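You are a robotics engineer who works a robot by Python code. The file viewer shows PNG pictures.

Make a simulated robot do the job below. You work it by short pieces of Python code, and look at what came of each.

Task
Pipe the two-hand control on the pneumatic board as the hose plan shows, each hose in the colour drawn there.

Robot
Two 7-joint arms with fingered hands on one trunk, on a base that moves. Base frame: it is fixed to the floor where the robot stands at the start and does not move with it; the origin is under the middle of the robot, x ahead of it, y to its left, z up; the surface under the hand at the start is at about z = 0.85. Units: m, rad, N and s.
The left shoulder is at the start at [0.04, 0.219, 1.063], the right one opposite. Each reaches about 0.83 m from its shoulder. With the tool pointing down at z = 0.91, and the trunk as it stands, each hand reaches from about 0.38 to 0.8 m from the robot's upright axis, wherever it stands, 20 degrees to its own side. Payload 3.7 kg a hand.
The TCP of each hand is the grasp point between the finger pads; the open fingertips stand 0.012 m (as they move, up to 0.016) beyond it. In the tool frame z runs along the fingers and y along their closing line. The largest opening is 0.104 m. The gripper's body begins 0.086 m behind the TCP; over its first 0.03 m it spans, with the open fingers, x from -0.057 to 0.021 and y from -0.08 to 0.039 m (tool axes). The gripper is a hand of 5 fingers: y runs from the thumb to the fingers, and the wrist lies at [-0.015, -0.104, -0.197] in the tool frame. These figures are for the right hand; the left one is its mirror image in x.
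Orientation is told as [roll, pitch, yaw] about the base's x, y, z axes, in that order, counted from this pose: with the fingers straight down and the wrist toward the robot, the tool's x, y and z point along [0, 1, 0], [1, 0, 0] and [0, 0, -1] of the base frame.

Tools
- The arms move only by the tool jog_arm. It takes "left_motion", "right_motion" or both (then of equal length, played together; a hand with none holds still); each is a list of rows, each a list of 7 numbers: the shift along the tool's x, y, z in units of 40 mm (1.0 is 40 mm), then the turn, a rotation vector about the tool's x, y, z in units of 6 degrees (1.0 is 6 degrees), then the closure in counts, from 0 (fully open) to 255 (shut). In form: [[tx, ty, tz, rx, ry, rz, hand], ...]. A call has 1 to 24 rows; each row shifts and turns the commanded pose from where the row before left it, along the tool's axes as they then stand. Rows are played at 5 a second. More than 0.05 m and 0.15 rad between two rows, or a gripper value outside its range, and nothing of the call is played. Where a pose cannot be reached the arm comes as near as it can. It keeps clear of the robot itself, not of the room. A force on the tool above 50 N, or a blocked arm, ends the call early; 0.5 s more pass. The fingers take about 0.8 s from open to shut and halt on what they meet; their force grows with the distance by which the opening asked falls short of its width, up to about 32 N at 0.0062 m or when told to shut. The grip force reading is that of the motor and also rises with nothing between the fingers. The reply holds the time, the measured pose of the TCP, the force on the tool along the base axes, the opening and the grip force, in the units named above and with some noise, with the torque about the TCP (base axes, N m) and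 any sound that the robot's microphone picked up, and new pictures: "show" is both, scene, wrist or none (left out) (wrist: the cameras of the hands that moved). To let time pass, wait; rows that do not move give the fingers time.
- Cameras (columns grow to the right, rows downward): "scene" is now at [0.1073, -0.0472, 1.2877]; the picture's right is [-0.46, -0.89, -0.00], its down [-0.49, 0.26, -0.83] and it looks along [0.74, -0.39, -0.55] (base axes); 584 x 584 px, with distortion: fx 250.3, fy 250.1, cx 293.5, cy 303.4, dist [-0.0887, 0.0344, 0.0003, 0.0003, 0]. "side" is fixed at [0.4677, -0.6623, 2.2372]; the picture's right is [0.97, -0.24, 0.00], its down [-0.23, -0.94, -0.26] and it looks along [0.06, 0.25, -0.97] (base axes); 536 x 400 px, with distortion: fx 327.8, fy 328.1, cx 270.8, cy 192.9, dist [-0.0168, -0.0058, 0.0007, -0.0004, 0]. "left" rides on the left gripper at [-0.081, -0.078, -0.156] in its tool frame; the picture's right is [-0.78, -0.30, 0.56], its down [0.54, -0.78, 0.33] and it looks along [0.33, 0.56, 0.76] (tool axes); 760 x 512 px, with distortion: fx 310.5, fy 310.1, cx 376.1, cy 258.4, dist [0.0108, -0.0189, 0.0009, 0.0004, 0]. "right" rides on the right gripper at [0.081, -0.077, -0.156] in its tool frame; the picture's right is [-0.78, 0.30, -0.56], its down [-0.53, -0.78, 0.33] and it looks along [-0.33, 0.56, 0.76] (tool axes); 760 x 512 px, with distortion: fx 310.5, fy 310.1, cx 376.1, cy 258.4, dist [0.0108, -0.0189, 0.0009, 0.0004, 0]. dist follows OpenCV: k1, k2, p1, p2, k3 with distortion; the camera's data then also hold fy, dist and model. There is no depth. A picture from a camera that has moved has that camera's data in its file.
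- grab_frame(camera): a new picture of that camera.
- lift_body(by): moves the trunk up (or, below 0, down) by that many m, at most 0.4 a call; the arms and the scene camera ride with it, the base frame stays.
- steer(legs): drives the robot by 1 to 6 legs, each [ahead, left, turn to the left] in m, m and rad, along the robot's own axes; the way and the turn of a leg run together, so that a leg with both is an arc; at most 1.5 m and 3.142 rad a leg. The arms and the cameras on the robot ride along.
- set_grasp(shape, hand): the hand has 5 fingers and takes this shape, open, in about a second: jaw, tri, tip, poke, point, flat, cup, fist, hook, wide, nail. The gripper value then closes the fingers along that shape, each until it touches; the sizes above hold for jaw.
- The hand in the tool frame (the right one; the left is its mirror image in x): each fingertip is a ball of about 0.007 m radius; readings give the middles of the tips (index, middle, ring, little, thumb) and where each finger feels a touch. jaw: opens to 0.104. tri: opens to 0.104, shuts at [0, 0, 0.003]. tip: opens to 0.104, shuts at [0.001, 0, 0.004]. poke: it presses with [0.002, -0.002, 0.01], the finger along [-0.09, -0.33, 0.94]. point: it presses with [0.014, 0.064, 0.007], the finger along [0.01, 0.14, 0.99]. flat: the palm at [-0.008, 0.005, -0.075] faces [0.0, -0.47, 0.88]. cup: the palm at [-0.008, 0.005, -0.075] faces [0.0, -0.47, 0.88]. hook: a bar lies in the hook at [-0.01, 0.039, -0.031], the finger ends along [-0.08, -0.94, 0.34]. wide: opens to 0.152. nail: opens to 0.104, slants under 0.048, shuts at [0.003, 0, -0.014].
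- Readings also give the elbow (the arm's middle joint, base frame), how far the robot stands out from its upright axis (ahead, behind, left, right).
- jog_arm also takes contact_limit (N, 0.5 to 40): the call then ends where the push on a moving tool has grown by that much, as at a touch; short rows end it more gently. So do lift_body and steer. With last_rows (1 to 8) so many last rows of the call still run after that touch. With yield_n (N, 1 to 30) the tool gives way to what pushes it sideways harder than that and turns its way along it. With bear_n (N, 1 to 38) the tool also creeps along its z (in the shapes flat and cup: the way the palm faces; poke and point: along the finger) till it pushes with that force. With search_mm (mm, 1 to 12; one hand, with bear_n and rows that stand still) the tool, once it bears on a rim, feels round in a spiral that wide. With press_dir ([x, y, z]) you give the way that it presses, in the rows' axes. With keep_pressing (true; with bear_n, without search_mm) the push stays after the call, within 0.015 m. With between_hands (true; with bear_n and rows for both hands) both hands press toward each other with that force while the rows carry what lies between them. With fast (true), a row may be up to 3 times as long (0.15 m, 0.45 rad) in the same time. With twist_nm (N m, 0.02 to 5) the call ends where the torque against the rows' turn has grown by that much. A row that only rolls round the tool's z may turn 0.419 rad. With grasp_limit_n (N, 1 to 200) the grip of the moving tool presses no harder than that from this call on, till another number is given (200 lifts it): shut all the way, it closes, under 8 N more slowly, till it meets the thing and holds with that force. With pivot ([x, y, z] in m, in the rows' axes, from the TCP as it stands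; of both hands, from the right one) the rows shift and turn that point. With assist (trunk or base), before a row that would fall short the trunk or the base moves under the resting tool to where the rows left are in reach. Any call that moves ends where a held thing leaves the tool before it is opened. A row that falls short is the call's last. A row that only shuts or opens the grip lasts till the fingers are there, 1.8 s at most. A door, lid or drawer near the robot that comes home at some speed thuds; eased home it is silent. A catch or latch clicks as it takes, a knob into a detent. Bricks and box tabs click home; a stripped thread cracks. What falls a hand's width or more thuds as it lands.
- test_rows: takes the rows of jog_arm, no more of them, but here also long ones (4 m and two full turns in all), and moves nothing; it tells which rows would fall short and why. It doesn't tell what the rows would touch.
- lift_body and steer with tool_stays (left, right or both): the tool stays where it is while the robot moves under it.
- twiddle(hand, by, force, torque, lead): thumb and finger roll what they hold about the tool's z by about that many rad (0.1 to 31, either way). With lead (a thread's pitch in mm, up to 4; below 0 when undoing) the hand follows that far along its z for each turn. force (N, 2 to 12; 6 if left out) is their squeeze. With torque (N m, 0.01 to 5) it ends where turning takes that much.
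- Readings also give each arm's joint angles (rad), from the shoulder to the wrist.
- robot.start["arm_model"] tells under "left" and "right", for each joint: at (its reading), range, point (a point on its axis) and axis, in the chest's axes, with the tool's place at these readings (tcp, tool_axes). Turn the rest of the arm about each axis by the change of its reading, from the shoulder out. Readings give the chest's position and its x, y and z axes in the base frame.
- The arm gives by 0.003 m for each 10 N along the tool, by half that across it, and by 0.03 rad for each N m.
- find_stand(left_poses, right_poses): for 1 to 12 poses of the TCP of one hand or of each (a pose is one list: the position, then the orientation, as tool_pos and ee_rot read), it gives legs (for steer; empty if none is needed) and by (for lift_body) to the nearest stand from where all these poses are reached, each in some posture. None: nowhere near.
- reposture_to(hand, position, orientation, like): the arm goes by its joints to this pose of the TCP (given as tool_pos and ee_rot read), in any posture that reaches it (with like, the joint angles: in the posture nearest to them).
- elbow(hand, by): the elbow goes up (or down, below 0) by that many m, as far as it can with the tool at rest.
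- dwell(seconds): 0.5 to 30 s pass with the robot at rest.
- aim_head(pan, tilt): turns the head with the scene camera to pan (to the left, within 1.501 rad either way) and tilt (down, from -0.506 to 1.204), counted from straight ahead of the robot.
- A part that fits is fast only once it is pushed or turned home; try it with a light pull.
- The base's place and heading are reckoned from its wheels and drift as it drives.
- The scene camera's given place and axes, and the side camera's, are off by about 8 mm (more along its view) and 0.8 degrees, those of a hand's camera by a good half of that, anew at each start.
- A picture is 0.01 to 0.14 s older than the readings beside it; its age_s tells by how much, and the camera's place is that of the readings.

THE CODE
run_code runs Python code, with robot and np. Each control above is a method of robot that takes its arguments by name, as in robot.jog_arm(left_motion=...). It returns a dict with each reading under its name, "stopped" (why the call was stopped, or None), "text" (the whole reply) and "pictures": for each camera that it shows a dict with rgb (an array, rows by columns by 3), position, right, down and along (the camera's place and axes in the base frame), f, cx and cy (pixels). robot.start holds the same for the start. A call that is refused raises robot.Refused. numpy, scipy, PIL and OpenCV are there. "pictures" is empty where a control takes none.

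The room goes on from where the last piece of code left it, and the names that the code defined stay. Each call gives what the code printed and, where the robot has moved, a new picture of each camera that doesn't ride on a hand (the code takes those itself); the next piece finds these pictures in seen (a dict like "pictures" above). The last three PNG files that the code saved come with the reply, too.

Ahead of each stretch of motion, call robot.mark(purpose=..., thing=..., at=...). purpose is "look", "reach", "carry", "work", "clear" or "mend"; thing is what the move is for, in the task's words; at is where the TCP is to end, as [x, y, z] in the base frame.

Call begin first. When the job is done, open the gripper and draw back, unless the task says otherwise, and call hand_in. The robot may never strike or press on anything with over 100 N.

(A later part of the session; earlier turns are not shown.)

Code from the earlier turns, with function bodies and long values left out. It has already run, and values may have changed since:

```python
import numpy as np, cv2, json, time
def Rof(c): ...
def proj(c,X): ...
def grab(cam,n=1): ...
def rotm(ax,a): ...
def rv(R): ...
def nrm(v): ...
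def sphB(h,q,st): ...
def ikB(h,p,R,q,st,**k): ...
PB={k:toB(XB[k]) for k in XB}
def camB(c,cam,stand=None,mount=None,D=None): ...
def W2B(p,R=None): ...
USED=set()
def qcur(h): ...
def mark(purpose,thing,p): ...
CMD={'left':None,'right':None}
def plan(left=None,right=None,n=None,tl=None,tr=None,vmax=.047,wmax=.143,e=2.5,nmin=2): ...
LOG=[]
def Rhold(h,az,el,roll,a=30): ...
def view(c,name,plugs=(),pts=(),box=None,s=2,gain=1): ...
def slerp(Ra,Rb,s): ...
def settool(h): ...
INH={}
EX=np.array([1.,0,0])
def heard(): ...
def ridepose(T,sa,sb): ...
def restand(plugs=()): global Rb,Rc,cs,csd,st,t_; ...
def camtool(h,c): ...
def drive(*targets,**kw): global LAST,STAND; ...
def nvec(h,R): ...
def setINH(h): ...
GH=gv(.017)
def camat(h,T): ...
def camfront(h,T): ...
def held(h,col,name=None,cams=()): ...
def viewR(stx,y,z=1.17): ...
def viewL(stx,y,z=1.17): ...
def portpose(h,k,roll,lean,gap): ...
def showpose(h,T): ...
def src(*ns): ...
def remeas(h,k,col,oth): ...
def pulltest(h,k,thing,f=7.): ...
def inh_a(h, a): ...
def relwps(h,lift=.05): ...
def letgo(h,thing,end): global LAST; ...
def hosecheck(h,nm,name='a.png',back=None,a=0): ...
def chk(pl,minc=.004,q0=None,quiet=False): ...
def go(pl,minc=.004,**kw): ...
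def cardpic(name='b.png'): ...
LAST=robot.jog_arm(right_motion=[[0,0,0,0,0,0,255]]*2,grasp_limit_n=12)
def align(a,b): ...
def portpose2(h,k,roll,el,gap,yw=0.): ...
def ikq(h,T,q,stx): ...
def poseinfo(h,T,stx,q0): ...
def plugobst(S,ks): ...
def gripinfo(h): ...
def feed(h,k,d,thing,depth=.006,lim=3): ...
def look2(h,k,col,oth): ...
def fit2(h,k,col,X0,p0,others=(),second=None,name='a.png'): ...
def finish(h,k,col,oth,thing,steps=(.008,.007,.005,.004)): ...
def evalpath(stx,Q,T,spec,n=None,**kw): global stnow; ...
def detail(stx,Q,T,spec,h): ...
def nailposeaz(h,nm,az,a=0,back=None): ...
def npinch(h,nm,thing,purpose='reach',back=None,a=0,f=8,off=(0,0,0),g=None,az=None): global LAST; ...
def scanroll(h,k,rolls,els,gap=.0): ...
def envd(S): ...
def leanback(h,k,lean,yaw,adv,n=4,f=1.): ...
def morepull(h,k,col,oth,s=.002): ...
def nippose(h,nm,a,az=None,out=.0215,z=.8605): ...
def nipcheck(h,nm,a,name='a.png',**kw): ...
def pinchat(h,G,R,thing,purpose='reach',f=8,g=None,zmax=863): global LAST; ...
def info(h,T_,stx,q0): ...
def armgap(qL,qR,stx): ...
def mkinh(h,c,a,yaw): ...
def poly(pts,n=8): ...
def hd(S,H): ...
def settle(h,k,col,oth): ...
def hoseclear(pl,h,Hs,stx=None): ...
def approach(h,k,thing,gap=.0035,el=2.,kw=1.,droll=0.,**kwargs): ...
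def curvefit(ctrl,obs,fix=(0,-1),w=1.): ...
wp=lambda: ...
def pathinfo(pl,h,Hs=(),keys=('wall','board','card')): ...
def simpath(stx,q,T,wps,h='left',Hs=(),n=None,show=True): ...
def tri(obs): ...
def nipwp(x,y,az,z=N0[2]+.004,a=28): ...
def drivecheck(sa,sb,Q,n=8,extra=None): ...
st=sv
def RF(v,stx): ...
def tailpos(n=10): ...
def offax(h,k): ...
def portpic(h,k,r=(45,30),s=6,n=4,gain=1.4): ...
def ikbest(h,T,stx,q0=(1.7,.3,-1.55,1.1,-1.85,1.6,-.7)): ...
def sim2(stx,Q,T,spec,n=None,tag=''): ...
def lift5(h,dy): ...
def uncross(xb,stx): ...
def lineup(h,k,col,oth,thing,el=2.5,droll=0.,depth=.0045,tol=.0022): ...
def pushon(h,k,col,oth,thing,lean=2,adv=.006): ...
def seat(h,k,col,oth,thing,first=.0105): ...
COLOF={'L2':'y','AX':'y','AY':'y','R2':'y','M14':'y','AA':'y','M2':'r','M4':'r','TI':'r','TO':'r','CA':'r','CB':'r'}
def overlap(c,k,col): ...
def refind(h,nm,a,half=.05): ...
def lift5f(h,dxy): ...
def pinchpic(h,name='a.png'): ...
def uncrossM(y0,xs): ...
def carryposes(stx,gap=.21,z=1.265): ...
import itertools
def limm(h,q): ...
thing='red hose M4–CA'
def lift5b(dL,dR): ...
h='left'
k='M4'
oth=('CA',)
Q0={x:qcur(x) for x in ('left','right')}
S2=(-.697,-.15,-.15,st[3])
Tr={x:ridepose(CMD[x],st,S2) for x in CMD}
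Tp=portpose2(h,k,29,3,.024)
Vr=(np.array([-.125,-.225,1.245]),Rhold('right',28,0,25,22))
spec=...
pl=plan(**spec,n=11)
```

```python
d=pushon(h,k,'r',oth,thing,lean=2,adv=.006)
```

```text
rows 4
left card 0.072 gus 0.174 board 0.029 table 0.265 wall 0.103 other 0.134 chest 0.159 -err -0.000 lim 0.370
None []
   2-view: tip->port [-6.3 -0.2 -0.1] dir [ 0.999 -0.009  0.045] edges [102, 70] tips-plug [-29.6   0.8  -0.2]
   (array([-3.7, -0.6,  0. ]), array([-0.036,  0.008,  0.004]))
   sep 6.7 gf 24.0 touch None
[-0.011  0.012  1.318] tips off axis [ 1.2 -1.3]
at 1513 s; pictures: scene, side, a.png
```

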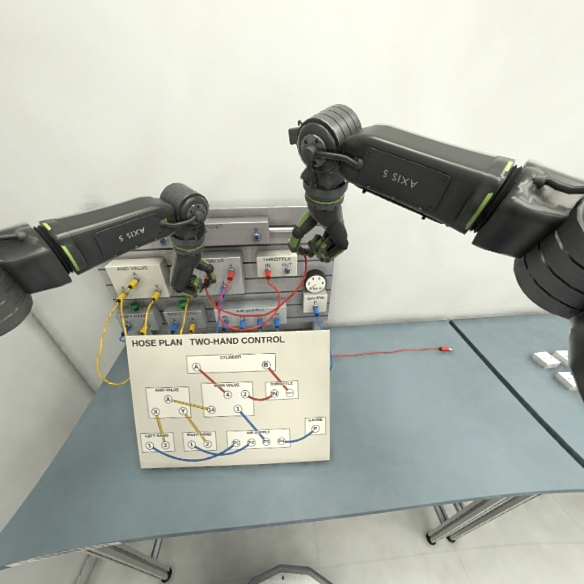

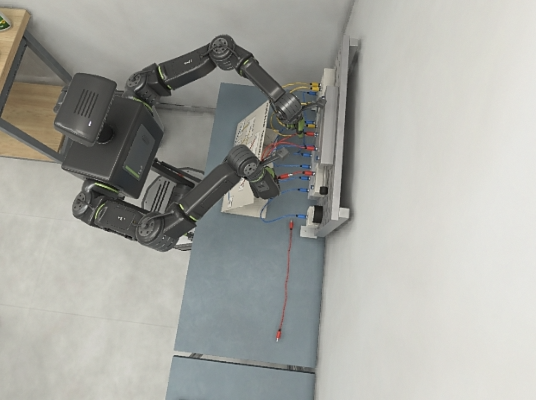

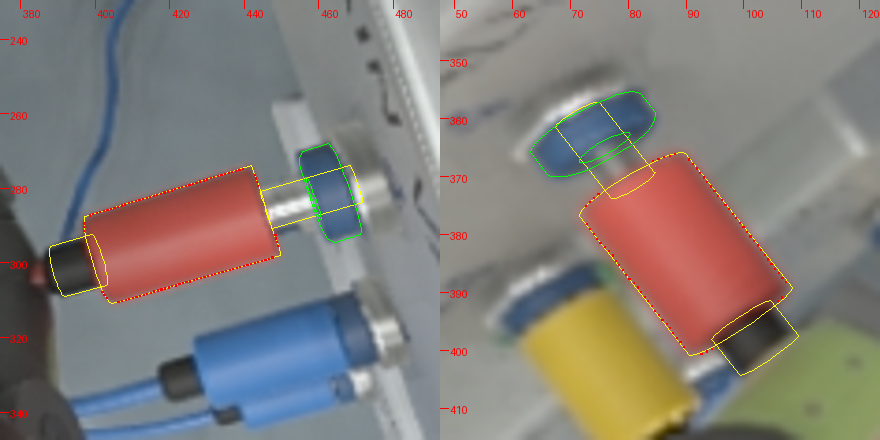

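```python
ok=seat(h,k,'r',oth,thing,first=.0105); print(ok,len(USED))
```

```text
['heard: snap']
   2-view: tip->port [-12.6  -0.2  -0.1] dir [ 1.    -0.02   0.015] edges [102, 68] tips-plug [-26.5   0.8  -0.5]
   (array([-9.8, -1.3,  0.6]), array([ 0.025, -0.036,  0.076]))
   sep 6.7 gf 24.2 touch None
   pull [ 5.3 -0.7  0.2] []
   2-view: tip->port [-12.4  -0.1  -0. ] dir [ 1.    -0.017  0.026] edges [105, 68] tips-plug [-32.5  -0.2   0.2]
   (array([ 5.3, -0.7,  0.2]), array([-0.019,  0.014,  0.023]))
   sep 8.1 gf 19.2 touch None
M4 HOLDS
True 17
at 1525 s; pictures: scene, side, a.png
```

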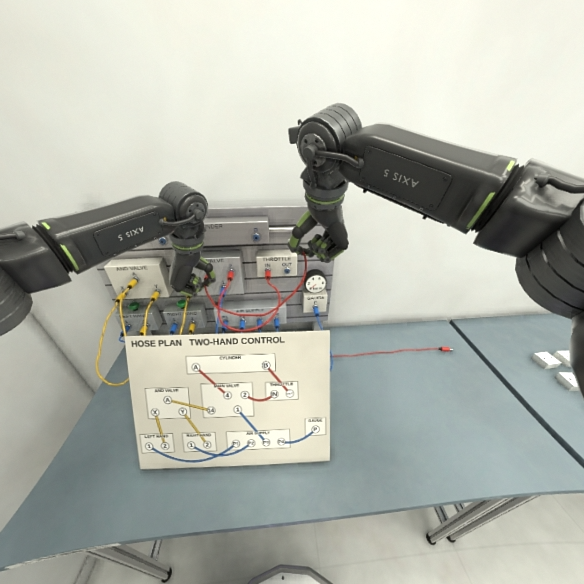

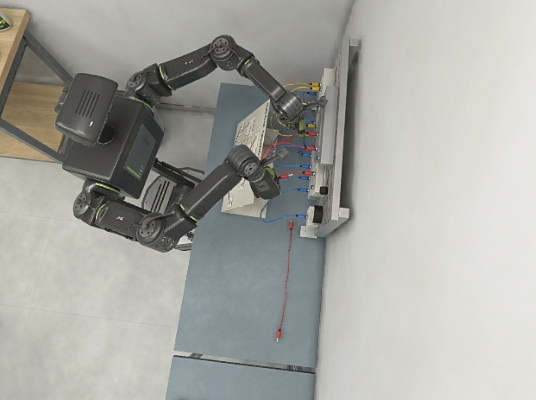

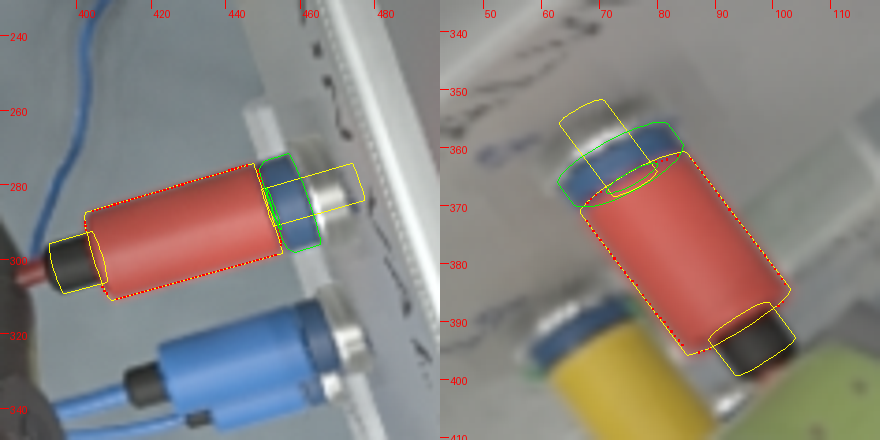

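```python
held('right','r'); INH['right']
res=[]
for sy,shd in itertools.product((.0,.05,.1,.15,.2),(0,.1,.2,.3)):
    stx=(-.697,sy,shd,st[3]); row=[]
    for roll in (25,32,40):
        worst=9; ee=0
        for gap,el in ((.024,3),(-.016,-2)):
            T=portpose2('right','CA',roll,el,gap); q,e=ikbest('right',T,stx,q0=qcur('right')); worst=min(worst,2.01-abs(q[5])); ee=max(ee,np.max(np.abs(e)))
        d_=envd(sphB('right',q,stx)); row.append('r%d e%.3f q6m %.2f q2 %.2f q4 %.2f bd %.3f'%(roll,ee,worst,q[1],q[3],d_['board']))
    print(sy,shd,' | '.join(row))
```

```text
plug in tool [30.5  2.  -1. ] a 8.9 yaw 0.2 boot end - pads [6.8 3.8 6.8] [101]
0.0 0 r25 e0.073 q6m 0.22 q2 -0.35 q4 0.21 bd 0.077 | r32 e0.062 q6m 0.25 q2 -0.33 q4 0.21 bd 0.073 | r40 e0.052 q6m 0.31 q2 -0.30 q4 0.21 bd 0.067
0.0 0.1 r25 e0.056 q6m 0.19 q2 -0.30 q4 0.21 bd 0.069 | r32 e0.046 q6m 0.23 q2 -0.27 q4 0.21 bd 0.063 | r40 e0.035 q6m 0.30 q2 -0.21 q4 0.21 bd 0.056
0.0 0.2 r25 e0.039 q6m 0.14 q2 -0.20 q4 0.21 bd 0.058 | r32 e0.030 q6m 0.21 q2 -0.16 q4 0.21 bd 0.051 | r40 e0.019 q6m 0.25 q2 -0.12 q4 0.21 bd 0.044
0.0 0.3 r25 e0.023 q6m 0.13 q2 -0.11 q4 0.21 bd 0.047 | r32 e0.013 q6m 0.16 q2 -0.07 q4 0.21 bd 0.041 | r40 e0.002 q6m 0.19 q2 -0.07 q4 0.13 bd 0.034
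0.05 0 r25 e0.054 q6m 0.20 q2 -0.31 q4 0.21 bd 0.070 | r32 e0.046 q6m 0.22 q2 -0.28 q4 0.21 bd 0.064 | r40 e0.037 q6m 0.31 q2 -0.25 q4 0.21 bd 0.058
0.05 0.1 r25 e0.038 q6m 0.17 q2 -0.23 q4 0.21 bd 0.058 | r32 e0.030 q6m 0.22 q2 -0.18 q4 0.21 bd 0.053 | r40 e0.021 q6m 0.26 q2 -0.14 q4 0.21 bd 0.046
0.05 0.2 r25 e0.022 q6m 0.14 q2 -0.13 q4 0.21 bd 0.047 | r32 e0.014 q6m 0.17 q2 -0.09 q4 0.21 bd 0.041 | r40 e0.004 q6m 0.20 q2 -0.05 q4 0.21 bd 0.036
0.05 0.3 r25 e0.005 q6m 0.09 q2 -0.03 q4 0.24 bd 0.036 | r32 e0.000 q6m 0.14 q2 0.08 q4 0.37 bd 0.033 | r40 e0.000 q6m 0.22 q2 0.23 q4 0.59 bd 0.033
0.1 0 r25 e0.040 q6m 0.19 q2 -0.26 q4 0.21 bd 0.060 | r32 e0.033 q6m 0.24 q2 -0.20 q4 0.21 bd 0.056 | r40 e0.026 q6m 0.27 q2 -0.16 q4 0.21 bd 0.050
0.1 0.1 r25 e0.023 q6m 0.17 q2 -0.15 q4 0.21 bd 0.048 | r32 e0.017 q6m 0.19 q2 -0.11 q4 0.21 bd 0.044 | r40 e0.009 q6m 0.22 q2 -0.06 q4 0.21 bd 0.039
0.1 0.2 r25 e0.007 q6m 0.11 q2 -0.06 q4 0.21 bd 0.037 | r32 e0.000 q6m 0.14 q2 -0.01 q4 0.22 bd 0.033 | r40 e0.000 q6m 0.21 q2 0.17 q4 0.49 bd 0.033
0.1 0.3 r25 e0.000 q6m 0.10 q2 0.19 q4 0.54 bd 0.033 | r32 e0.000 q6m 0.15 q2 0.29 q4 0.66 bd 0.033 | r40 e0.000 q6m 0.22 q2 0.39 q4 0.76 bd 0.033
0.15 0 r25 e0.028 q6m 0.20 q2 -0.17 q4 0.21 bd 0.052 | r32 e0.023 q6m 0.22 q2 -0.13 q4 0.21 bd 0.049 | r40 e0.017 q6m 0.24 q2 -0.08 q4 0.21 bd 0.045
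0.15 0.1 r25 e0.011 q6m 0.15 q2 -0.08 q4 0.21 bd 0.041 | r32 e0.006 q6m 0.17 q2 -0.03 q4 0.22 bd 0.037 | r40 e0.000 q6m 0.19 q2 0.01 q4 0.20 bd 0.033
0.15 0.2 r25 e0.000 q6m 0.12 q2 0.13 q4 0.44 bd 0.033 | r32 e0.000 q6m 0.16 q2 0.22 q4 0.55 bd 0.033 | r40 e0.000 q6m 0.22 q2 0.32 q4 0.65 bd 0.033
0.15 0.3 r25 e0.000 q6m 0.11 q2 0.36 q4 0.73 bd 0.033 | r32 e0.000 q6m 0.15 q2 0.44 q4 0.80 bd 0.033 | r40 e0.000 q6m 0.21 q2 0.52 q4 0.86 bd 0.033
0.2 0 r25 e0.019 q6m 0.19 q2 -0.09 q4 0.21 bd 0.046 | r32 e0.015 q6m 0.20 q2 -0.05 q4 0.21 bd 0.044 | r40 e0.011 q6m 0.22 q2 -0.00 q4 0.21 bd 0.041
0.2 0.1 r25 e0.002 q6m 0.13 q2 -0.03 q4 0.13 bd 0.034 | r32 e0.000 q6m 0.16 q2 0.09 q4 0.31 bd 0.033 | r40 e0.000 q6m 0.20 q2 0.20 q4 0.44 bd 0.033
0.2 0.2 r25 e0.000 q6m 0.13 q2 0.29 q4 0.63 bd 0.033 | r32 e0.000 q6m 0.16 q2 0.37 q4 0.68 bd 0.033 | r40 e0.000 q6m 0.21 q2 0.44 q4 0.73 bd 0.033
0.2 0.3 r25 e0.000 q6m 0.11 q2 0.50 q4 0.84 bd 0.033 | r32 e0.000 q6m 0.15 q2 0.56 q4 0.88 bd 0.033 | r40 e0.000 q6m 0.20 q2 0.64 q4 0.92 bd 0.033
at 1527 s; pictures: none, as the robot has not moved
```

```python
print({k_:LAST[k_] for k_ in LAST if not k_.startswith(('left','right')) and k_ not in('text','pictures')})
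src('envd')
gripinfo('right'); held('right','r','a.png'); pinchpic('right','b.png')
for sy,shd in ((0,.45),(.05,.35),(.05,.4),(.1,.28),(.1,.33),(.13,.25),(.15,.22)):
    stx=(-.70,sy,shd,st[3]); T=portpose2('right','CA',35,-2,-.016); qR,e=ikbest('right',T,stx,q0=qcur('right')); s='%.2f %.2f R e%.3f q4 %.2f q6 %.2f |'%(sy,shd,np.max(np.abs(e)),qR[3],qR[5])
    for VL in ((np.array([-.13,.29,1.30]),Rhold('left',-25,0,30,20)),(np.array([-.13,.29,1.26]),Rhold('left',-25,0,40,20)),(np.array([-.15,.26,1.28]),Rhold('left',-20,0,35,15))):
        q,e=ikbest('left',VL,stx,q0=qcur('left')); d_=envd(sphB('left',q,stx)); s+=' e%.3f wall %.3f q6 %.2f gap %.3f |'%(np.max(np.abs(e)),d_['wall'],q[5],armgap(q,qR,stx))
    print(s)
```

```text
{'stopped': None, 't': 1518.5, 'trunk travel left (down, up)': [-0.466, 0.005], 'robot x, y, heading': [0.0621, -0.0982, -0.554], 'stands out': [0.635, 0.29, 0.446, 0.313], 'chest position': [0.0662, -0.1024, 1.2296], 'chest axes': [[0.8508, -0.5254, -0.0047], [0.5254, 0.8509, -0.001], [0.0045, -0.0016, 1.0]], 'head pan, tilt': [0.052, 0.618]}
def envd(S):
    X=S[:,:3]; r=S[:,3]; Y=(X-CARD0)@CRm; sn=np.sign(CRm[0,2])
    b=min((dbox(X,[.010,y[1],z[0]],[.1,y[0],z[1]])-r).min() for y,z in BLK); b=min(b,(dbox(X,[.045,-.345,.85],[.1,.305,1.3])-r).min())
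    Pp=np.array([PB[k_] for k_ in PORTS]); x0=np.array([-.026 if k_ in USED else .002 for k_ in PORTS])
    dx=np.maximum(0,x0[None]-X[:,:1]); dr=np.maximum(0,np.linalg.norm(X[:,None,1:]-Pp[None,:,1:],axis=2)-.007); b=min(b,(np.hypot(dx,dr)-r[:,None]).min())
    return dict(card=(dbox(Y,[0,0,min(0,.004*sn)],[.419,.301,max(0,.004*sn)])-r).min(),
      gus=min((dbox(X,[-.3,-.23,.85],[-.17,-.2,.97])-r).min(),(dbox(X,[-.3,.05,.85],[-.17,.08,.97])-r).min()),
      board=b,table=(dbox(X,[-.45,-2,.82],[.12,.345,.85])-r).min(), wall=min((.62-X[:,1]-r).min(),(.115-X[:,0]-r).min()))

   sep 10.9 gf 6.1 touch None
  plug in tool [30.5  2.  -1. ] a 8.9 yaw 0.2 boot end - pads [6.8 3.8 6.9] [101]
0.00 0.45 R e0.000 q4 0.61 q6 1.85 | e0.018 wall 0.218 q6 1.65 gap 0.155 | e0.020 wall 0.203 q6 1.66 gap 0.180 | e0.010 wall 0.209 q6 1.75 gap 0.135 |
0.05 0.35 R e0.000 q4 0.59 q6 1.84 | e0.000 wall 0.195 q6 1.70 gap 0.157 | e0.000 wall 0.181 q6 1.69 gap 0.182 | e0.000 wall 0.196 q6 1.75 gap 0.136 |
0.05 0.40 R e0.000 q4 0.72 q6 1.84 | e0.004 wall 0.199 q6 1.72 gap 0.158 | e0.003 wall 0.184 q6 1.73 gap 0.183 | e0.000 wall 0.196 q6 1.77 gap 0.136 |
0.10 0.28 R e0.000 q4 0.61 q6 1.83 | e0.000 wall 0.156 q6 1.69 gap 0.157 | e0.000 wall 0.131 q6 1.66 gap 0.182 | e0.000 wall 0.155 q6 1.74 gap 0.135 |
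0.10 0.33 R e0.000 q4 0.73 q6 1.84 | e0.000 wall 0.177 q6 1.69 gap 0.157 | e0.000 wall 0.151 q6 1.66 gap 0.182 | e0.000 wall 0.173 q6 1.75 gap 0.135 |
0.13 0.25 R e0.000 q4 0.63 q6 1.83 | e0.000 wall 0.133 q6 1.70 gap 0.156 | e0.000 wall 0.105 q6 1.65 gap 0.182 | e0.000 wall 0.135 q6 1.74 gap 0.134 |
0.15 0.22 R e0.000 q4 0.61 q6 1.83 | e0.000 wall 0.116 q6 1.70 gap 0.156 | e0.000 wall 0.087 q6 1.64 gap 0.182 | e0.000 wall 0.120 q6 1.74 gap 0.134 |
at 1527 s; pictures: a.png, b.png
```

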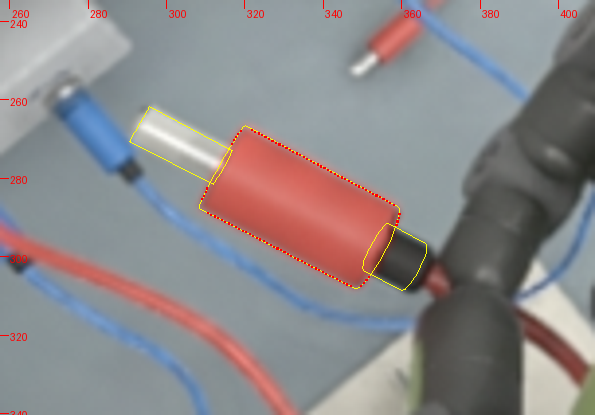

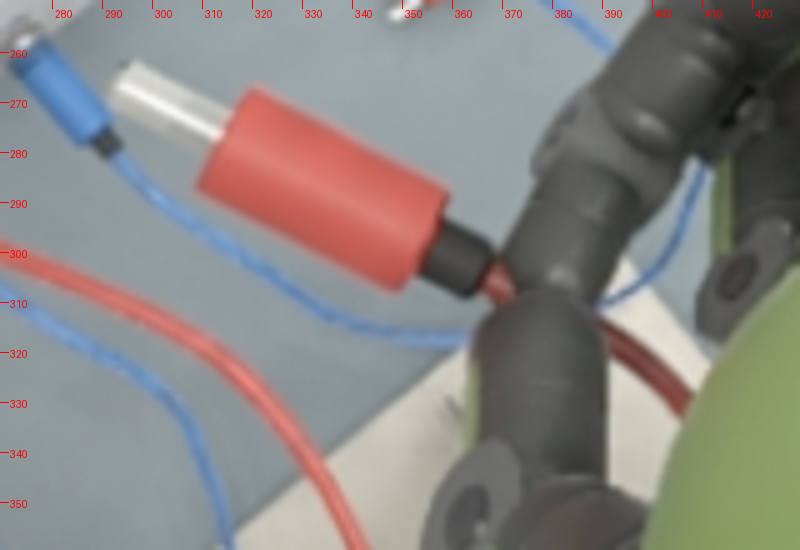

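```python
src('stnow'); seen_=[]
for L_ in LOG:
    if 'robot x, y, heading' not in L_: continue
    x,y,hh=L_['robot x, y, heading']; t,Rr=W2B(np.array([x,y,0]),rotm([0,0,1],hh)); v=(round(t[0],2),round(t[1],2),round(np.arctan2(Rr[1,0],Rr[0,0]),2))
    if not seen_ or np.abs(np.array(v)-seen_[-1][0]).max()>.02: seen_.append((np.array(v),round(t[0],3),L_['stopped']))
for v in seen_:
    if v[0][0]>-.72 and (abs(v[0][2])>.14 or v[2]): print(v)
csd=camB(grab('side',3),'side'); view(csd,'a.png',box=(60,130,260,290),s=4,gain=1.3)
```

```text
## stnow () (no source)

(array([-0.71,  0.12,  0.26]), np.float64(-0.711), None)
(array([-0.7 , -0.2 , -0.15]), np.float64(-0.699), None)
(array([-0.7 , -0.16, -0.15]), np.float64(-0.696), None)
at 1527 s; pictures: a.png
```

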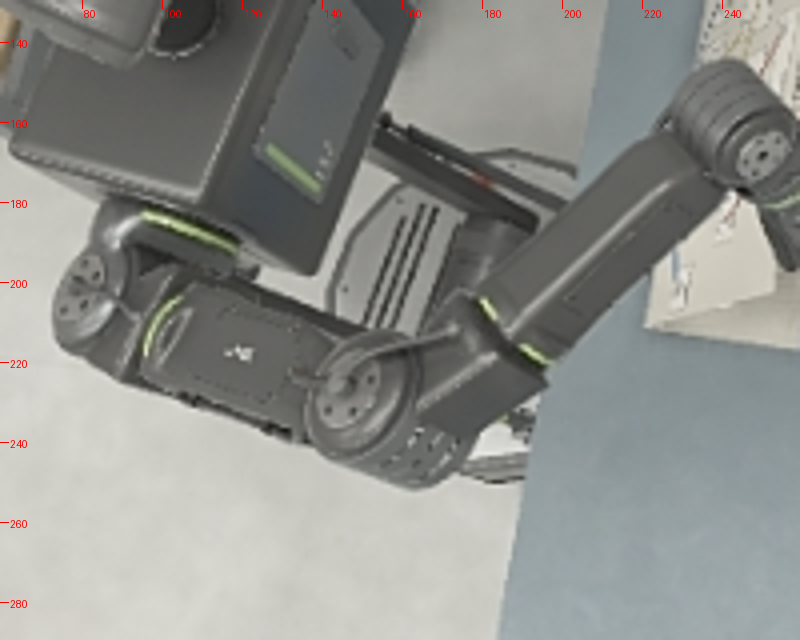

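```python
INH['right']=mkinh('right',(30.6,1.1,-2.2),15,3)
S3=(-.708,.125,.29,st[3]); S3a=(-.708,st[1],.29,st[3]); dY=np.array([0,S3[1]-S3a[1],0])
Tp=portpose2('right','CA',33,3,.024); print(Tp[0].round(3),camfront('right',Tp))
Rpre=(np.array([-.125,.07,1.275]),Rhold('right',8,0,30,22))
VL=(np.array([-.125,.285,1.31]),Rhold('left',-25,0,32,22))
p,R=CMD['left']; n_=nvec('left',R)
Q0={x:qcur(x) for x in ('left','right')}; T0=dict(CMD)
specA=dict(left=[(p+n_*.012,R,GH),(p+n_*.05-EX*.012,R,GH),(VL[0]-dY,VL[1],GH)],tl=[.15,.4,1],right=[(Rpre[0]-dY,Rpre[1],255)],tr=[1])
Q1,T1=sim2(st,Q0,T0,specA,tag='lift')
Qs=dict(Q1)
for s in np.linspace(0,1,6)[1:]:
    sx=tuple(np.array(st)*(1-s)+np.array(S3a)*s); o=''
    for h_ in Qs:
        q,e=ikB(h_,T1[h_][0],T1[h_][1],Qs[h_],sx); q,e=ikB(h_,T1[h_][0],T1[h_][1],q,sx); Qs[h_]=q; o+=' %s e%.4f %s'%(h_[0],np.max(np.abs(e)),q.round(2))
    print(o,'gap %.3f'%armgap(Qs['left'],Qs['right'],sx))
print(drivecheck(S3a,S3,Qs))
T2={x:ridepose(T1[x],S3a,S3) for x in T1}
Q3,T3=sim2(S3,Qs,T2,dict(right=[(Tp[0],Tp[1],255)],tr=[1]),tag='port')
Te=portpose2('right','CA',33,-2,-.018); Q4,T4=sim2(S3,Q3,T3,dict(right=[(Te[0],Te[1],255)],tr=[1]),tag='seated'); print(camfront('right',Te))
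print('L cam',camfront('left',VL)); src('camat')
```

```text
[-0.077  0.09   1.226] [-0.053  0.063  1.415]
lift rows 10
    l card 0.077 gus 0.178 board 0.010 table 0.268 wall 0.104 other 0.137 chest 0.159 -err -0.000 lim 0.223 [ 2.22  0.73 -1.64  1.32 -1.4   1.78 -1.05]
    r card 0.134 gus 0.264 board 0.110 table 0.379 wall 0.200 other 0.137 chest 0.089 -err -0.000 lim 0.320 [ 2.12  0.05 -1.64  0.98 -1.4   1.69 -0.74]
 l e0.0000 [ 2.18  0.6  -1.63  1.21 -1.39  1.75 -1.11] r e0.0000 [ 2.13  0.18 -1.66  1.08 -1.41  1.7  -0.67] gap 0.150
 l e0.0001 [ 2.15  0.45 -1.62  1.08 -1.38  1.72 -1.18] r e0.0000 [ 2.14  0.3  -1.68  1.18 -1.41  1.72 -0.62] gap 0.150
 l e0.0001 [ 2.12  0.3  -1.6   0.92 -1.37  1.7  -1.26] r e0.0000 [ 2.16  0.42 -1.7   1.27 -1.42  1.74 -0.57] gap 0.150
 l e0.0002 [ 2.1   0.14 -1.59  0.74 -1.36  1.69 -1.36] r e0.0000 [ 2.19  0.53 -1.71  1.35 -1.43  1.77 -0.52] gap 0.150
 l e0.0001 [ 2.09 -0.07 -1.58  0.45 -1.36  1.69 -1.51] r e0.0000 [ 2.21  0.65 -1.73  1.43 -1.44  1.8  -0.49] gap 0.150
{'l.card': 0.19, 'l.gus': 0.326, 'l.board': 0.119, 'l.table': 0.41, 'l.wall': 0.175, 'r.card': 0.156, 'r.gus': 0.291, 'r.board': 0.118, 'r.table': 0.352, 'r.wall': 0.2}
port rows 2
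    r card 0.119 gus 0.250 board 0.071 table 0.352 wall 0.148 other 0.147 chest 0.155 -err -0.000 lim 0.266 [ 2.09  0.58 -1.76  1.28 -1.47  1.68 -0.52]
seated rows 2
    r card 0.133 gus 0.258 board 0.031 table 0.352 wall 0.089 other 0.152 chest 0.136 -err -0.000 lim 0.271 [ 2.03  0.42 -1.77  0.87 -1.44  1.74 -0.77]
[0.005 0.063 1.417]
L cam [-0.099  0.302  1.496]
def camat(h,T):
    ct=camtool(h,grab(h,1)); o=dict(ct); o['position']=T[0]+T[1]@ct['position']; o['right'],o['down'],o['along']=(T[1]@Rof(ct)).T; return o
at 1527 s; pictures: none, as the robot has not moved
```

```python
VL=(np.array([-.135,.285,1.295]),Rhold('left',-25,0,32,22))
letgo('left',thing,VL[0]-dY); p,R=CMD['left']
specA=dict(left=[(p+n_*.012,R,GH),(p+n_*.05-EX*.012,R,GH),(VL[0]-dY,VL[1],GH)],tl=[.18,.42,1],right=[(Rpre[0]-dY,Rpre[1],255)],tr=[1])
go(plan(**specA,n=11),quiet=True,grasp_limit_n=14); print(LAST['stopped'],heard()); gripinfo('right')
h='right'; k='CA'; oth=('CB',)
mark('carry',thing,Rpre[0])
drive(S3a[:3],tool_stays='both'); restand(); settool('left'); settool('right'); gripinfo('right'); print({x:CMD[x][0].round(3) for x in CMD}); held('right','r','a.png')
```

```text
rows 11
left card 0.079 gus 0.178 board 0.008 table 0.268 wall 0.101 other 0.137 chest 0.158 -err -0.000 lim 0.244
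right card 0.134 gus 0.264 board 0.110 table 0.379 wall 0.200 other 0.137 chest 0.088 -err -0.000 lim 0.321
None []
   sep 10.9 gf 6.3 touch None
stand [-0.704 -0.158  0.287  1.229] None []
  stand fit n 15 shift [ 1.4 -0.1  1.7] rms 0.05
  st [-0.702 -0.16   0.289  1.229]
   sep 10.9 gf 6.3 touch None
{'left': array([-0.129, -0.001,  1.296]), 'right': array([-0.122, -0.216,  1.275])}
  plug in tool [30.7  1.7 -2. ] a 16.3 yaw 4.3 boot end - pads [7.6 2.  3.3] [99]
at 1535 s; pictures: scene, side, a.png
```

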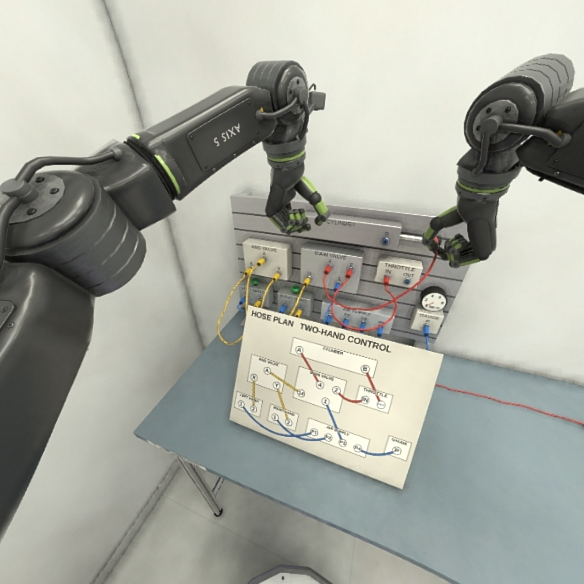

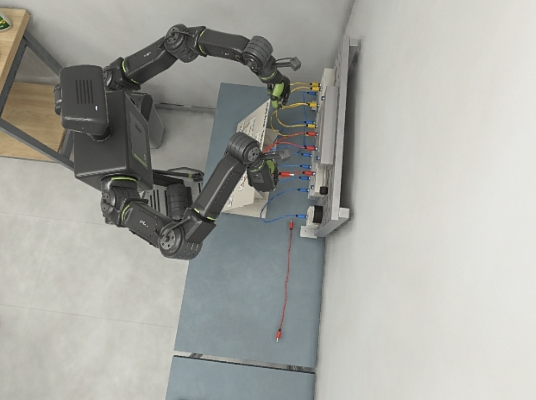

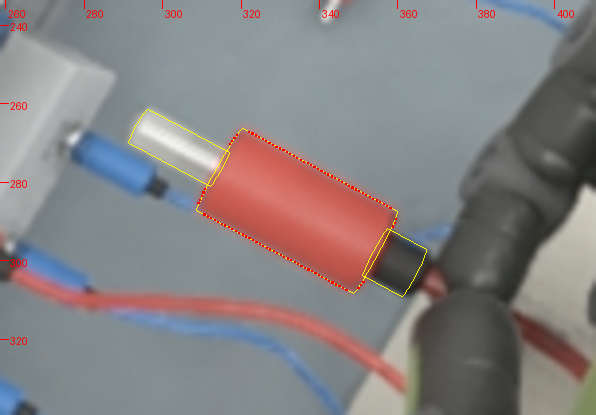

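```python
drive((-.706,.125,.29),contact_limit=6); restand(); settool('left'); settool('right'); gripinfo('right'); print({x:CMD[x][0].round(3) for x in CMD}); held('right','r','a.png')
cl=camB(grab('left',2),'left'); view(cl,'b.png',gain=1.2)
```

```text
stand [-0.704  0.126  0.29   1.23 ] None []
  stand fit n 16 shift [1.2 1.  1.3] rms 0.10
  st [-0.703  0.126  0.291  1.23 ]
   sep 10.9 gf 6.0 touch None
{'left': array([-0.132,  0.286,  1.294]), 'right': array([-0.123,  0.071,  1.276])}
  plug in tool [30.7  0.3 -2.4] a 16.1 yaw 1.1 boot end - pads [7.6 1.7 3. ] [99]
at 1542 s; pictures: scene, side, a.png, b.png
```

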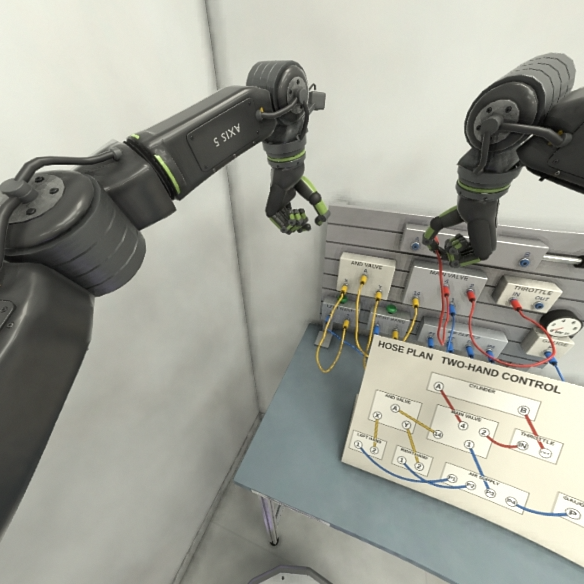

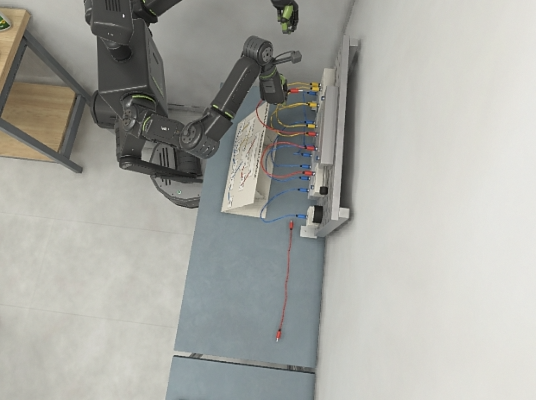

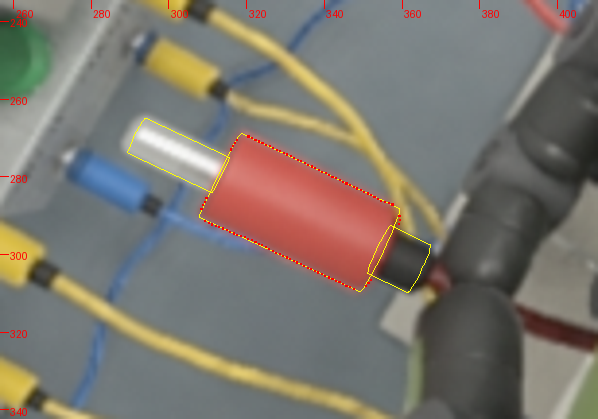

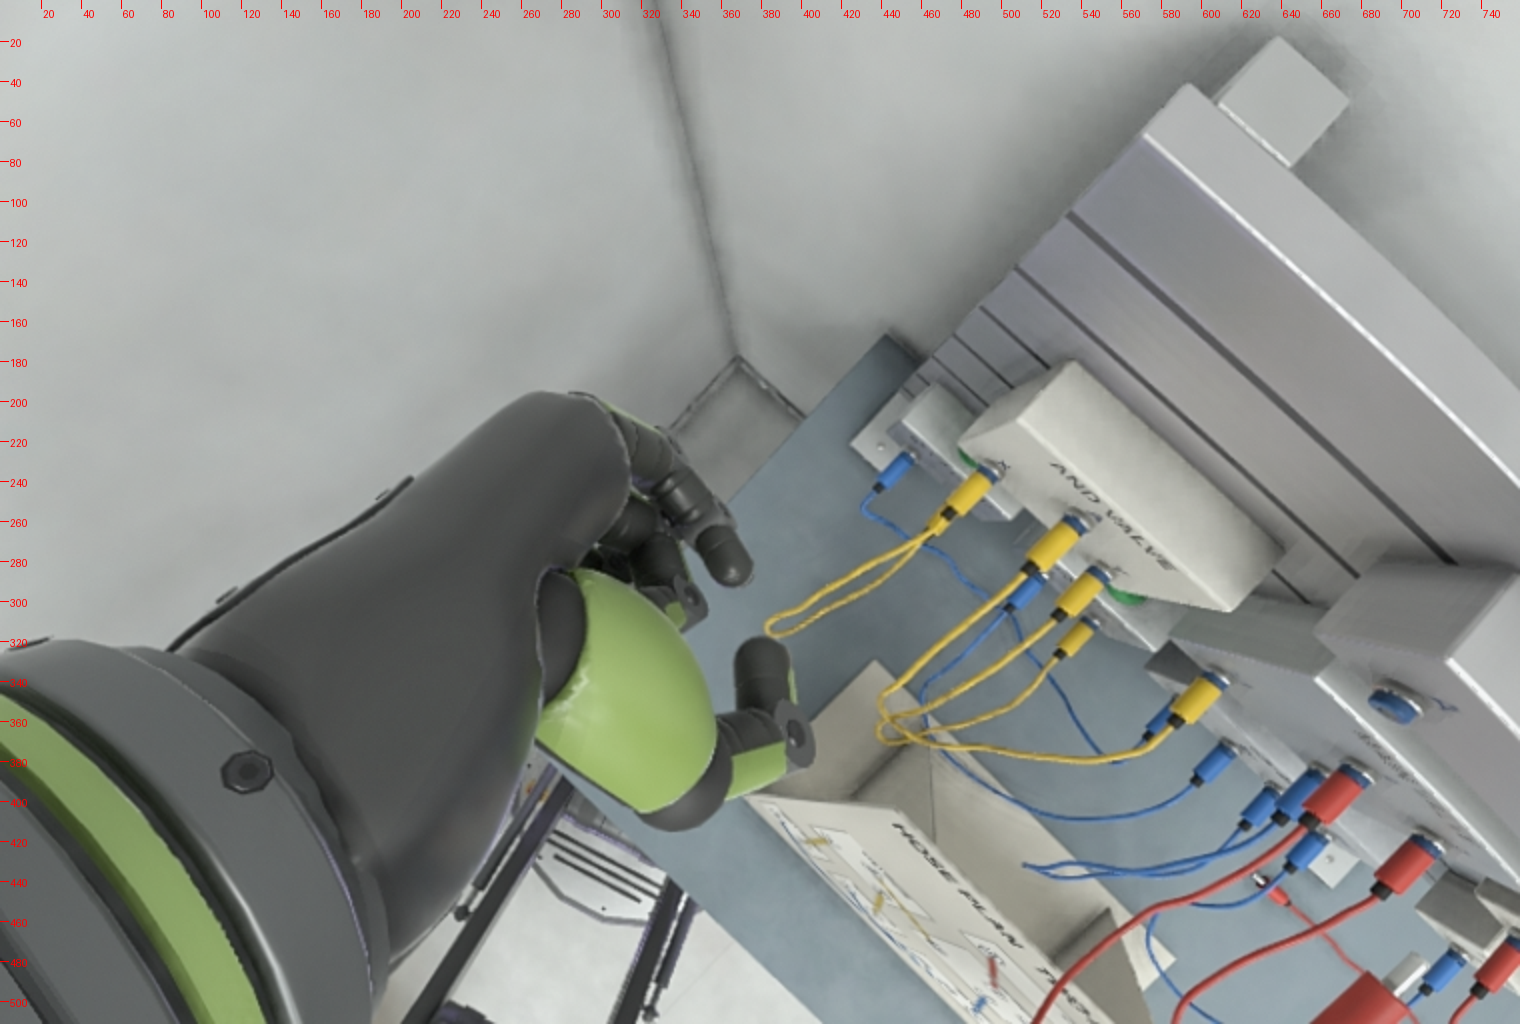

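```python
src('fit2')
Tp=portpose2('right','CA',33,3,.024)
for x_,y_,z_,az,roll,a_ in ((-.135,.285,1.295,-25,32,22),(-.19,.28,1.26,-30,32,22),(-.17,.28,1.24,-30,38,22),(-.2,.27,1.25,-35,32,25),(-.17,.27,1.22,-35,40,25),(-.19,.27,1.23,-35,38,28)):
    V=(np.array([x_,y_,z_]),Rhold('left',az,0,roll,a_)); c=camat('left',V); q,e=ikbest('left',V,st,q0=qcur('left')); qR,_=ikbest('right',Tp,st,q0=qcur('right')); d_=envd(sphB('left',q,st))
    print(x_,y_,z_,az,roll,a_,c['position'].round(3),proj(c,PB['CA'])[0].round(),proj(c,PB['CA']-EX*.06)[0].round(),proj(c,PB['CB'])[0].round(),overlap(c,'CA','r'),'dist %.3f'%np.linalg.norm(c['position']-PB['CA']),'wall %.3f card %.3f gap %.3f'%(d_['wall'],d_['card'],armgap(q,qR,st)))
c=camat('right',Tp); print(overlap(c,'CA','r'),proj(c,PB['CA']),proj(c,PB['CB']))
```

```text
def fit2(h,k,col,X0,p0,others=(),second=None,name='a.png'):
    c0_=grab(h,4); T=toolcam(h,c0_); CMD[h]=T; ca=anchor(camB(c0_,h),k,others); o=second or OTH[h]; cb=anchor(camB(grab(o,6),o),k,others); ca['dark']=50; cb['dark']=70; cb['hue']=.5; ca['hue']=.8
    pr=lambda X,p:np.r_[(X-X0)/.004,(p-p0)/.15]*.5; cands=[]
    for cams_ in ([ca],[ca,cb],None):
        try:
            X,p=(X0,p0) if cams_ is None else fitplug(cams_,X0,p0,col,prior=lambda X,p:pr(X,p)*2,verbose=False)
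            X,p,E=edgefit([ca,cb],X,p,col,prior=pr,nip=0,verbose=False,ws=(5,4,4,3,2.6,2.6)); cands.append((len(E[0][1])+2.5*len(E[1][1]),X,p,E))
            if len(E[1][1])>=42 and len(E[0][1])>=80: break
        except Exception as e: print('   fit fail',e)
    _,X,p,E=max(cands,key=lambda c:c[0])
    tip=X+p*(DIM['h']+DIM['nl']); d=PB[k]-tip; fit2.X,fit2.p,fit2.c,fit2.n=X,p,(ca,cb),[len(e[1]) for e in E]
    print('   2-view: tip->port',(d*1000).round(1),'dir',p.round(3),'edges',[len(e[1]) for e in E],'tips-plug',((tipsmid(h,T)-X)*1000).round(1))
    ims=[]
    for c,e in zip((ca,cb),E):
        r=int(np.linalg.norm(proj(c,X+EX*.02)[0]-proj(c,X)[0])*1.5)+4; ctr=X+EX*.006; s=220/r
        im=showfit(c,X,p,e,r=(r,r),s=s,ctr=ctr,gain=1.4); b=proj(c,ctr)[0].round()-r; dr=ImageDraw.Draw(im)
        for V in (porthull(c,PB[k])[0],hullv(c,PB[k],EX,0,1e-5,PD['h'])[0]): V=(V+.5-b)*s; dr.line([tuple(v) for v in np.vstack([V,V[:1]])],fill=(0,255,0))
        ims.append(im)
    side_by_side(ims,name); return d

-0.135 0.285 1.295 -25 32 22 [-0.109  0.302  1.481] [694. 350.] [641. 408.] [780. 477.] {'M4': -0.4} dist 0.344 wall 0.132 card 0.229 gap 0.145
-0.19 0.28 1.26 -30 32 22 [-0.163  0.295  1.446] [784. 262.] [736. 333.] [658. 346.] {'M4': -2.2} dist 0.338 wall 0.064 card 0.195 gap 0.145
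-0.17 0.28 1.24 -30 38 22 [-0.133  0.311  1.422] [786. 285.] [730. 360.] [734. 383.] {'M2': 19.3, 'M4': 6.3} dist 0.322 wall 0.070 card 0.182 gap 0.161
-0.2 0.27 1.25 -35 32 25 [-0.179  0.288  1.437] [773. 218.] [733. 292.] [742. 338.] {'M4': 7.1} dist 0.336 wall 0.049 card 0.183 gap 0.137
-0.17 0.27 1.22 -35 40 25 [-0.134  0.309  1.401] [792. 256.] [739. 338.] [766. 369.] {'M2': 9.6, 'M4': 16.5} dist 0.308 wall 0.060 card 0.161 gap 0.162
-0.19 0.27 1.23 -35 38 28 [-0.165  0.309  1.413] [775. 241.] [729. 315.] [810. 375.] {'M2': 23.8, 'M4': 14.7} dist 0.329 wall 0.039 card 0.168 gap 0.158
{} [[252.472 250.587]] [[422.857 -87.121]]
at 1542 s; pictures: none, as the robot has not moved
```

```python
ct_=camtool('left',grab('left',1))
def camq(T):
    o=dict(ct_); o['position']=T[0]+T[1]@ct_['position']; o['right'],o['down'],o['along']=(T[1]@Rof(ct_)).T; return o
qR,_=ikbest('right',Tp,st,q0=qcur('right')); out=[]
for x_,y_,z_,az,roll,a_ in itertools.product((-.13,-.15,-.17),(.25,.28),(1.23,1.26,1.29),(-25,-10,0),(35,45,55),(15,25)):
    V=(np.array([x_,y_,z_]),Rhold('left',az,0,roll,a_)); c=camq(V); u=proj(c,np.array([PB['CA'],PB['CA']-EX*.065])); dep=(PB['CA']-c['position']); ang=np.degrees(np.arccos(nrm(dep)@c['along']))
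    ov=overlap(c,'CA','r'); ov=min(list(ov.values())+[25])
    if ang>48 or u[:,0].max()>715 or u[:,1].max()>470 or ov<12: continue
    q,e=ikbest('left',V,st,q0=qcur('left')); d_=envd(sphB('left',q,st)); g_=armgap(q,qR,st)
    if np.max(np.abs(e))>.001 or d_['wall']<.06 or g_<.09: continue
    out.append((np.linalg.norm(V[0]-CMD['left'][0])+.15*np.linalg.norm(rv(V[1]@CMD['left'][1].T)),x_,y_,z_,az,roll,a_,u.round().tolist(),ov,round(np.linalg.norm(dep),3),round(d_['wall'],3),round(g_,3),c['position'].round(3)))
for o in sorted(out,key=lambda o:o[0])[:12]: print(o)
```

```text
at 1542 s; pictures: none, as the robot has not moved
```

```python
out=[];cnt=[0,0,0]
for x_,y_,z_,az,roll,a_ in itertools.product((-.10,-.13,-.16),(.25,.28,.31),(1.22,1.25,1.28,1.31),(-40,-25,-10,5),(30,40,50,60),(5,15,25)):
    V=(np.array([x_,y_,z_]),Rhold('left',az,0,roll,a_)); c=camq(V); u=proj(c,np.array([PB['CA'],PB['CA']-EX*.065])); dep=(PB['CA']-c['position']); ang=np.degrees(np.arccos(nrm(dep)@c['along']))
    if ang>52 or u[:,0].max()>735 or u[:,1].max()>485: continue
    cnt[0]+=1; ov=overlap(c,'CA','r'); ov=min(list(ov.values())+[25])
    if ov<9: continue
    cnt[1]+=1; out.append((np.linalg.norm(V[0]-CMD['left'][0])+.15*np.linalg.norm(rv(V[1]@CMD['left'][1].T)),V,(x_,y_,z_,az,roll,a_),u.round().tolist(),ov,round(np.linalg.norm(dep),3),c['position'].round(3)))
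print(cnt)
for o in sorted(out,key=lambda o:o[0])[:25]:
    q,e=ikbest('left',o[1],st,q0=qcur('left')); d_=envd(sphB('left',q,st)); g_=armgap(q,qR,st); print(round(o[0],3),*o[2:],'e%.3f wall %.3f board %.3f gap %.3f'%(np.max(np.abs(e)),d_['wall'],d_['board'],g_))
```

```text
[919, 82, 0]
0.036 (-0.13, 0.28, 1.31, -25, 30, 15) [[710.0, 333.0], [649.0, 400.0]] 12.5 0.335 [-0.089  0.281  1.494] e0.004 wall 0.186 board 0.153 gap 0.133
0.048 (-0.13, 0.25, 1.28, -25, 30, 25) [[666.0, 337.0], [607.0, 403.0]] 9.1 0.314 [-0.115  0.265  1.468] e0.000 wall 0.136 board 0.153 gap 0.105
0.049 (-0.13, 0.25, 1.31, -25, 30, 25) [[633.0, 330.0], [581.0, 388.0]] 15.9 0.337 [-0.115  0.265  1.498] e0.000 wall 0.156 board 0.154 gap 0.114
0.055 (-0.1, 0.28, 1.31, -25, 30, 15) [[682.0, 364.0], [622.0, 429.0]] 12.3 0.328 [-0.059  0.281  1.494] e0.031 wall 0.181 board 0.143 gap 0.130
0.057 (-0.13, 0.25, 1.28, -25, 30, 15) [[712.0, 314.0], [644.0, 389.0]] 16.8 0.295 [-0.089  0.251  1.464] e0.000 wall 0.181 board 0.148 gap 0.095
0.057 (-0.16, 0.25, 1.28, -25, 30, 25) [[692.0, 307.0], [635.0, 372.0]] 9.4 0.327 [-0.145  0.265  1.468] e0.000 wall 0.107 board 0.181 gap 0.117
0.058 (-0.16, 0.25, 1.31, -25, 30, 25) [[657.0, 304.0], [605.0, 361.0]] 16.0 0.348 [-0.145  0.265  1.498] e0.000 wall 0.122 board 0.184 gap 0.118
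0.058 (-0.13, 0.25, 1.31, -25, 30, 15) [[676.0, 307.0], [616.0, 373.0]] 23.6 0.319 [-0.089  0.251  1.494] e0.006 wall 0.188 board 0.154 gap 0.106
0.059 (-0.1, 0.25, 1.28, -25, 30, 25) [[639.0, 367.0], [579.0, 433.0]] 9.0 0.305 [-0.085  0.265  1.468] e0.000 wall 0.180 board 0.123 gap 0.098
0.06 (-0.1, 0.25, 1.31, -25, 30, 25) [[609.0, 357.0], [556.0, 415.0]] 15.8 0.328 [-0.085  0.265  1.498] e0.000 wall 0.180 board 0.125 gap 0.107
0.067 (-0.16, 0.25, 1.31, -25, 30, 15) [[704.0, 276.0], [644.0, 343.0]] 23.8 0.328 [-0.119  0.251  1.494] e0.000 wall 0.174 board 0.179 gap 0.113
0.069 (-0.13, 0.28, 1.31, -40, 30, 15) [[707.0, 249.0], [668.0, 330.0]] 17.0 0.329 [-0.09   0.27   1.494] e0.011 wall 0.194 board 0.148 gap 0.145
0.069 (-0.1, 0.25, 1.28, -25, 30, 15) [[681.0, 349.0], [612.0, 423.0]] 16.6 0.287 [-0.059  0.251  1.464] e0.022 wall 0.171 board 0.134 gap 0.093
0.069 (-0.1, 0.25, 1.31, -25, 30, 15) [[649.0, 338.0], [589.0, 402.0]] 23.2 0.311 [-0.059  0.251  1.494] e0.033 wall 0.183 board 0.144 gap 0.104
0.072 (-0.13, 0.25, 1.28, -10, 30, 15) [[697.0, 397.0], [611.0, 450.0]] 11.2 0.302 [-0.09   0.261  1.464] e0.000 wall 0.183 board 0.158 gap 0.080
0.072 (-0.13, 0.25, 1.31, -10, 30, 15) [[664.0, 380.0], [588.0, 427.0]] 18.7 0.325 [-0.09   0.261  1.494] e0.004 wall 0.187 board 0.163 gap 0.093
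0.075 (-0.13, 0.25, 1.28, -40, 30, 25) [[660.0, 262.0], [621.0, 340.0]] 10.4 0.311 [-0.111  0.261  1.468] e0.000 wall 0.137 board 0.143 gap 0.123
0.076 (-0.13, 0.25, 1.31, -40, 30, 25) [[629.0, 264.0], [593.0, 332.0]] 16.8 0.334 [-0.111  0.261  1.498] e0.000 wall 0.160 board 0.144 gap 0.123
0.077 (-0.1, 0.28, 1.31, -10, 30, 5) [[701.0, 422.0], [616.0, 470.0]] 10.0 0.319 [-0.033  0.282  1.486] e0.056 wall 0.181 board 0.170 gap 0.116
0.08 (-0.13, 0.25, 1.31, -10, 30, 5) [[712.0, 362.0], [625.0, 415.0]] 22.6 0.307 [-0.063  0.252  1.486] e0.036 wall 0.189 board 0.182 gap 0.094
0.081 (-0.1, 0.28, 1.31, -25, 30, 5) [[733.0, 343.0], [664.0, 416.0]] 18.9 0.309 [-0.034  0.265  1.486] e0.059 wall 0.186 board 0.162 gap 0.122
0.082 (-0.16, 0.25, 1.31, -10, 30, 15) [[700.0, 358.0], [623.0, 406.0]] 19.0 0.334 [-0.12   0.261  1.494] e0.000 wall 0.177 board 0.190 gap 0.101
0.083 (-0.13, 0.25, 1.31, -10, 30, 25) [[621.0, 397.0], [553.0, 439.0]] 15.2 0.34 [-0.119  0.269  1.498] e0.000 wall 0.166 board 0.164 gap 0.095
0.083 (-0.1, 0.25, 1.28, -10, 30, 15) [[657.0, 422.0], [572.0, 473.0]] 11.0 0.294 [-0.06   0.261  1.464] e0.019 wall 0.170 board 0.143 gap 0.078
0.084 (-0.1, 0.25, 1.31, -10, 30, 15) [[629.0, 402.0], [554.0, 447.0]] 18.3 0.318 [-0.06   0.261  1.494] e0.030 wall 0.181 board 0.152 gap 0.090
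at 1542 s; pictures: none, as the robot has not moved
```

```python
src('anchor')
VL=(np.array([-.14,.245,1.30]),Rhold('left',-27,0,30,20))
Tp=portpose2('right','CA',33,3,.024); showpose(h,Tp)
mark('carry',thing,Tp[0]); go(plan(right=[(Tp[0],Tp[1],255)],left=[(VL[0],VL[1],GH)],n=7),quiet=True); print(LAST['stopped'],heard()); gripinfo('right')
oth=()
d=settle(h,k,'r',oth)
```

```text
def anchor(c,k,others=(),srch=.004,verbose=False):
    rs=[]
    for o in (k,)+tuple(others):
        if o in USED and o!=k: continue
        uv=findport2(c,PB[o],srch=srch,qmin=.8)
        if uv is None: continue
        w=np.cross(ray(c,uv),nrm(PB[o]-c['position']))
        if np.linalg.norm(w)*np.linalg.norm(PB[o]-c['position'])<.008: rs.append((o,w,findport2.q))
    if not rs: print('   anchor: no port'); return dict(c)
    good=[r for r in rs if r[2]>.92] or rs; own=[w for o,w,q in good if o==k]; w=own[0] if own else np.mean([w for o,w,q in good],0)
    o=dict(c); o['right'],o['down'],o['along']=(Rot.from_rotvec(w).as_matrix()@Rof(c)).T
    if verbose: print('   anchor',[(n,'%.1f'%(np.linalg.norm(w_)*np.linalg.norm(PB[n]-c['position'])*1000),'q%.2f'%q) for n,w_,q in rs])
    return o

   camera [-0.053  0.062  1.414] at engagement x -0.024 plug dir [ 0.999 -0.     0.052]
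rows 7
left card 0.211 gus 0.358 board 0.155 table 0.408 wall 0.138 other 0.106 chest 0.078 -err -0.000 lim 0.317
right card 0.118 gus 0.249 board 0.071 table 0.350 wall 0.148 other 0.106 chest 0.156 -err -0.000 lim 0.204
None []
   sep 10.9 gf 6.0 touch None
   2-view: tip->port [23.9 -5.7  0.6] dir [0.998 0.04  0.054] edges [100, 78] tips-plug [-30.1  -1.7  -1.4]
at 1544 s; pictures: scene, side, a.png
```

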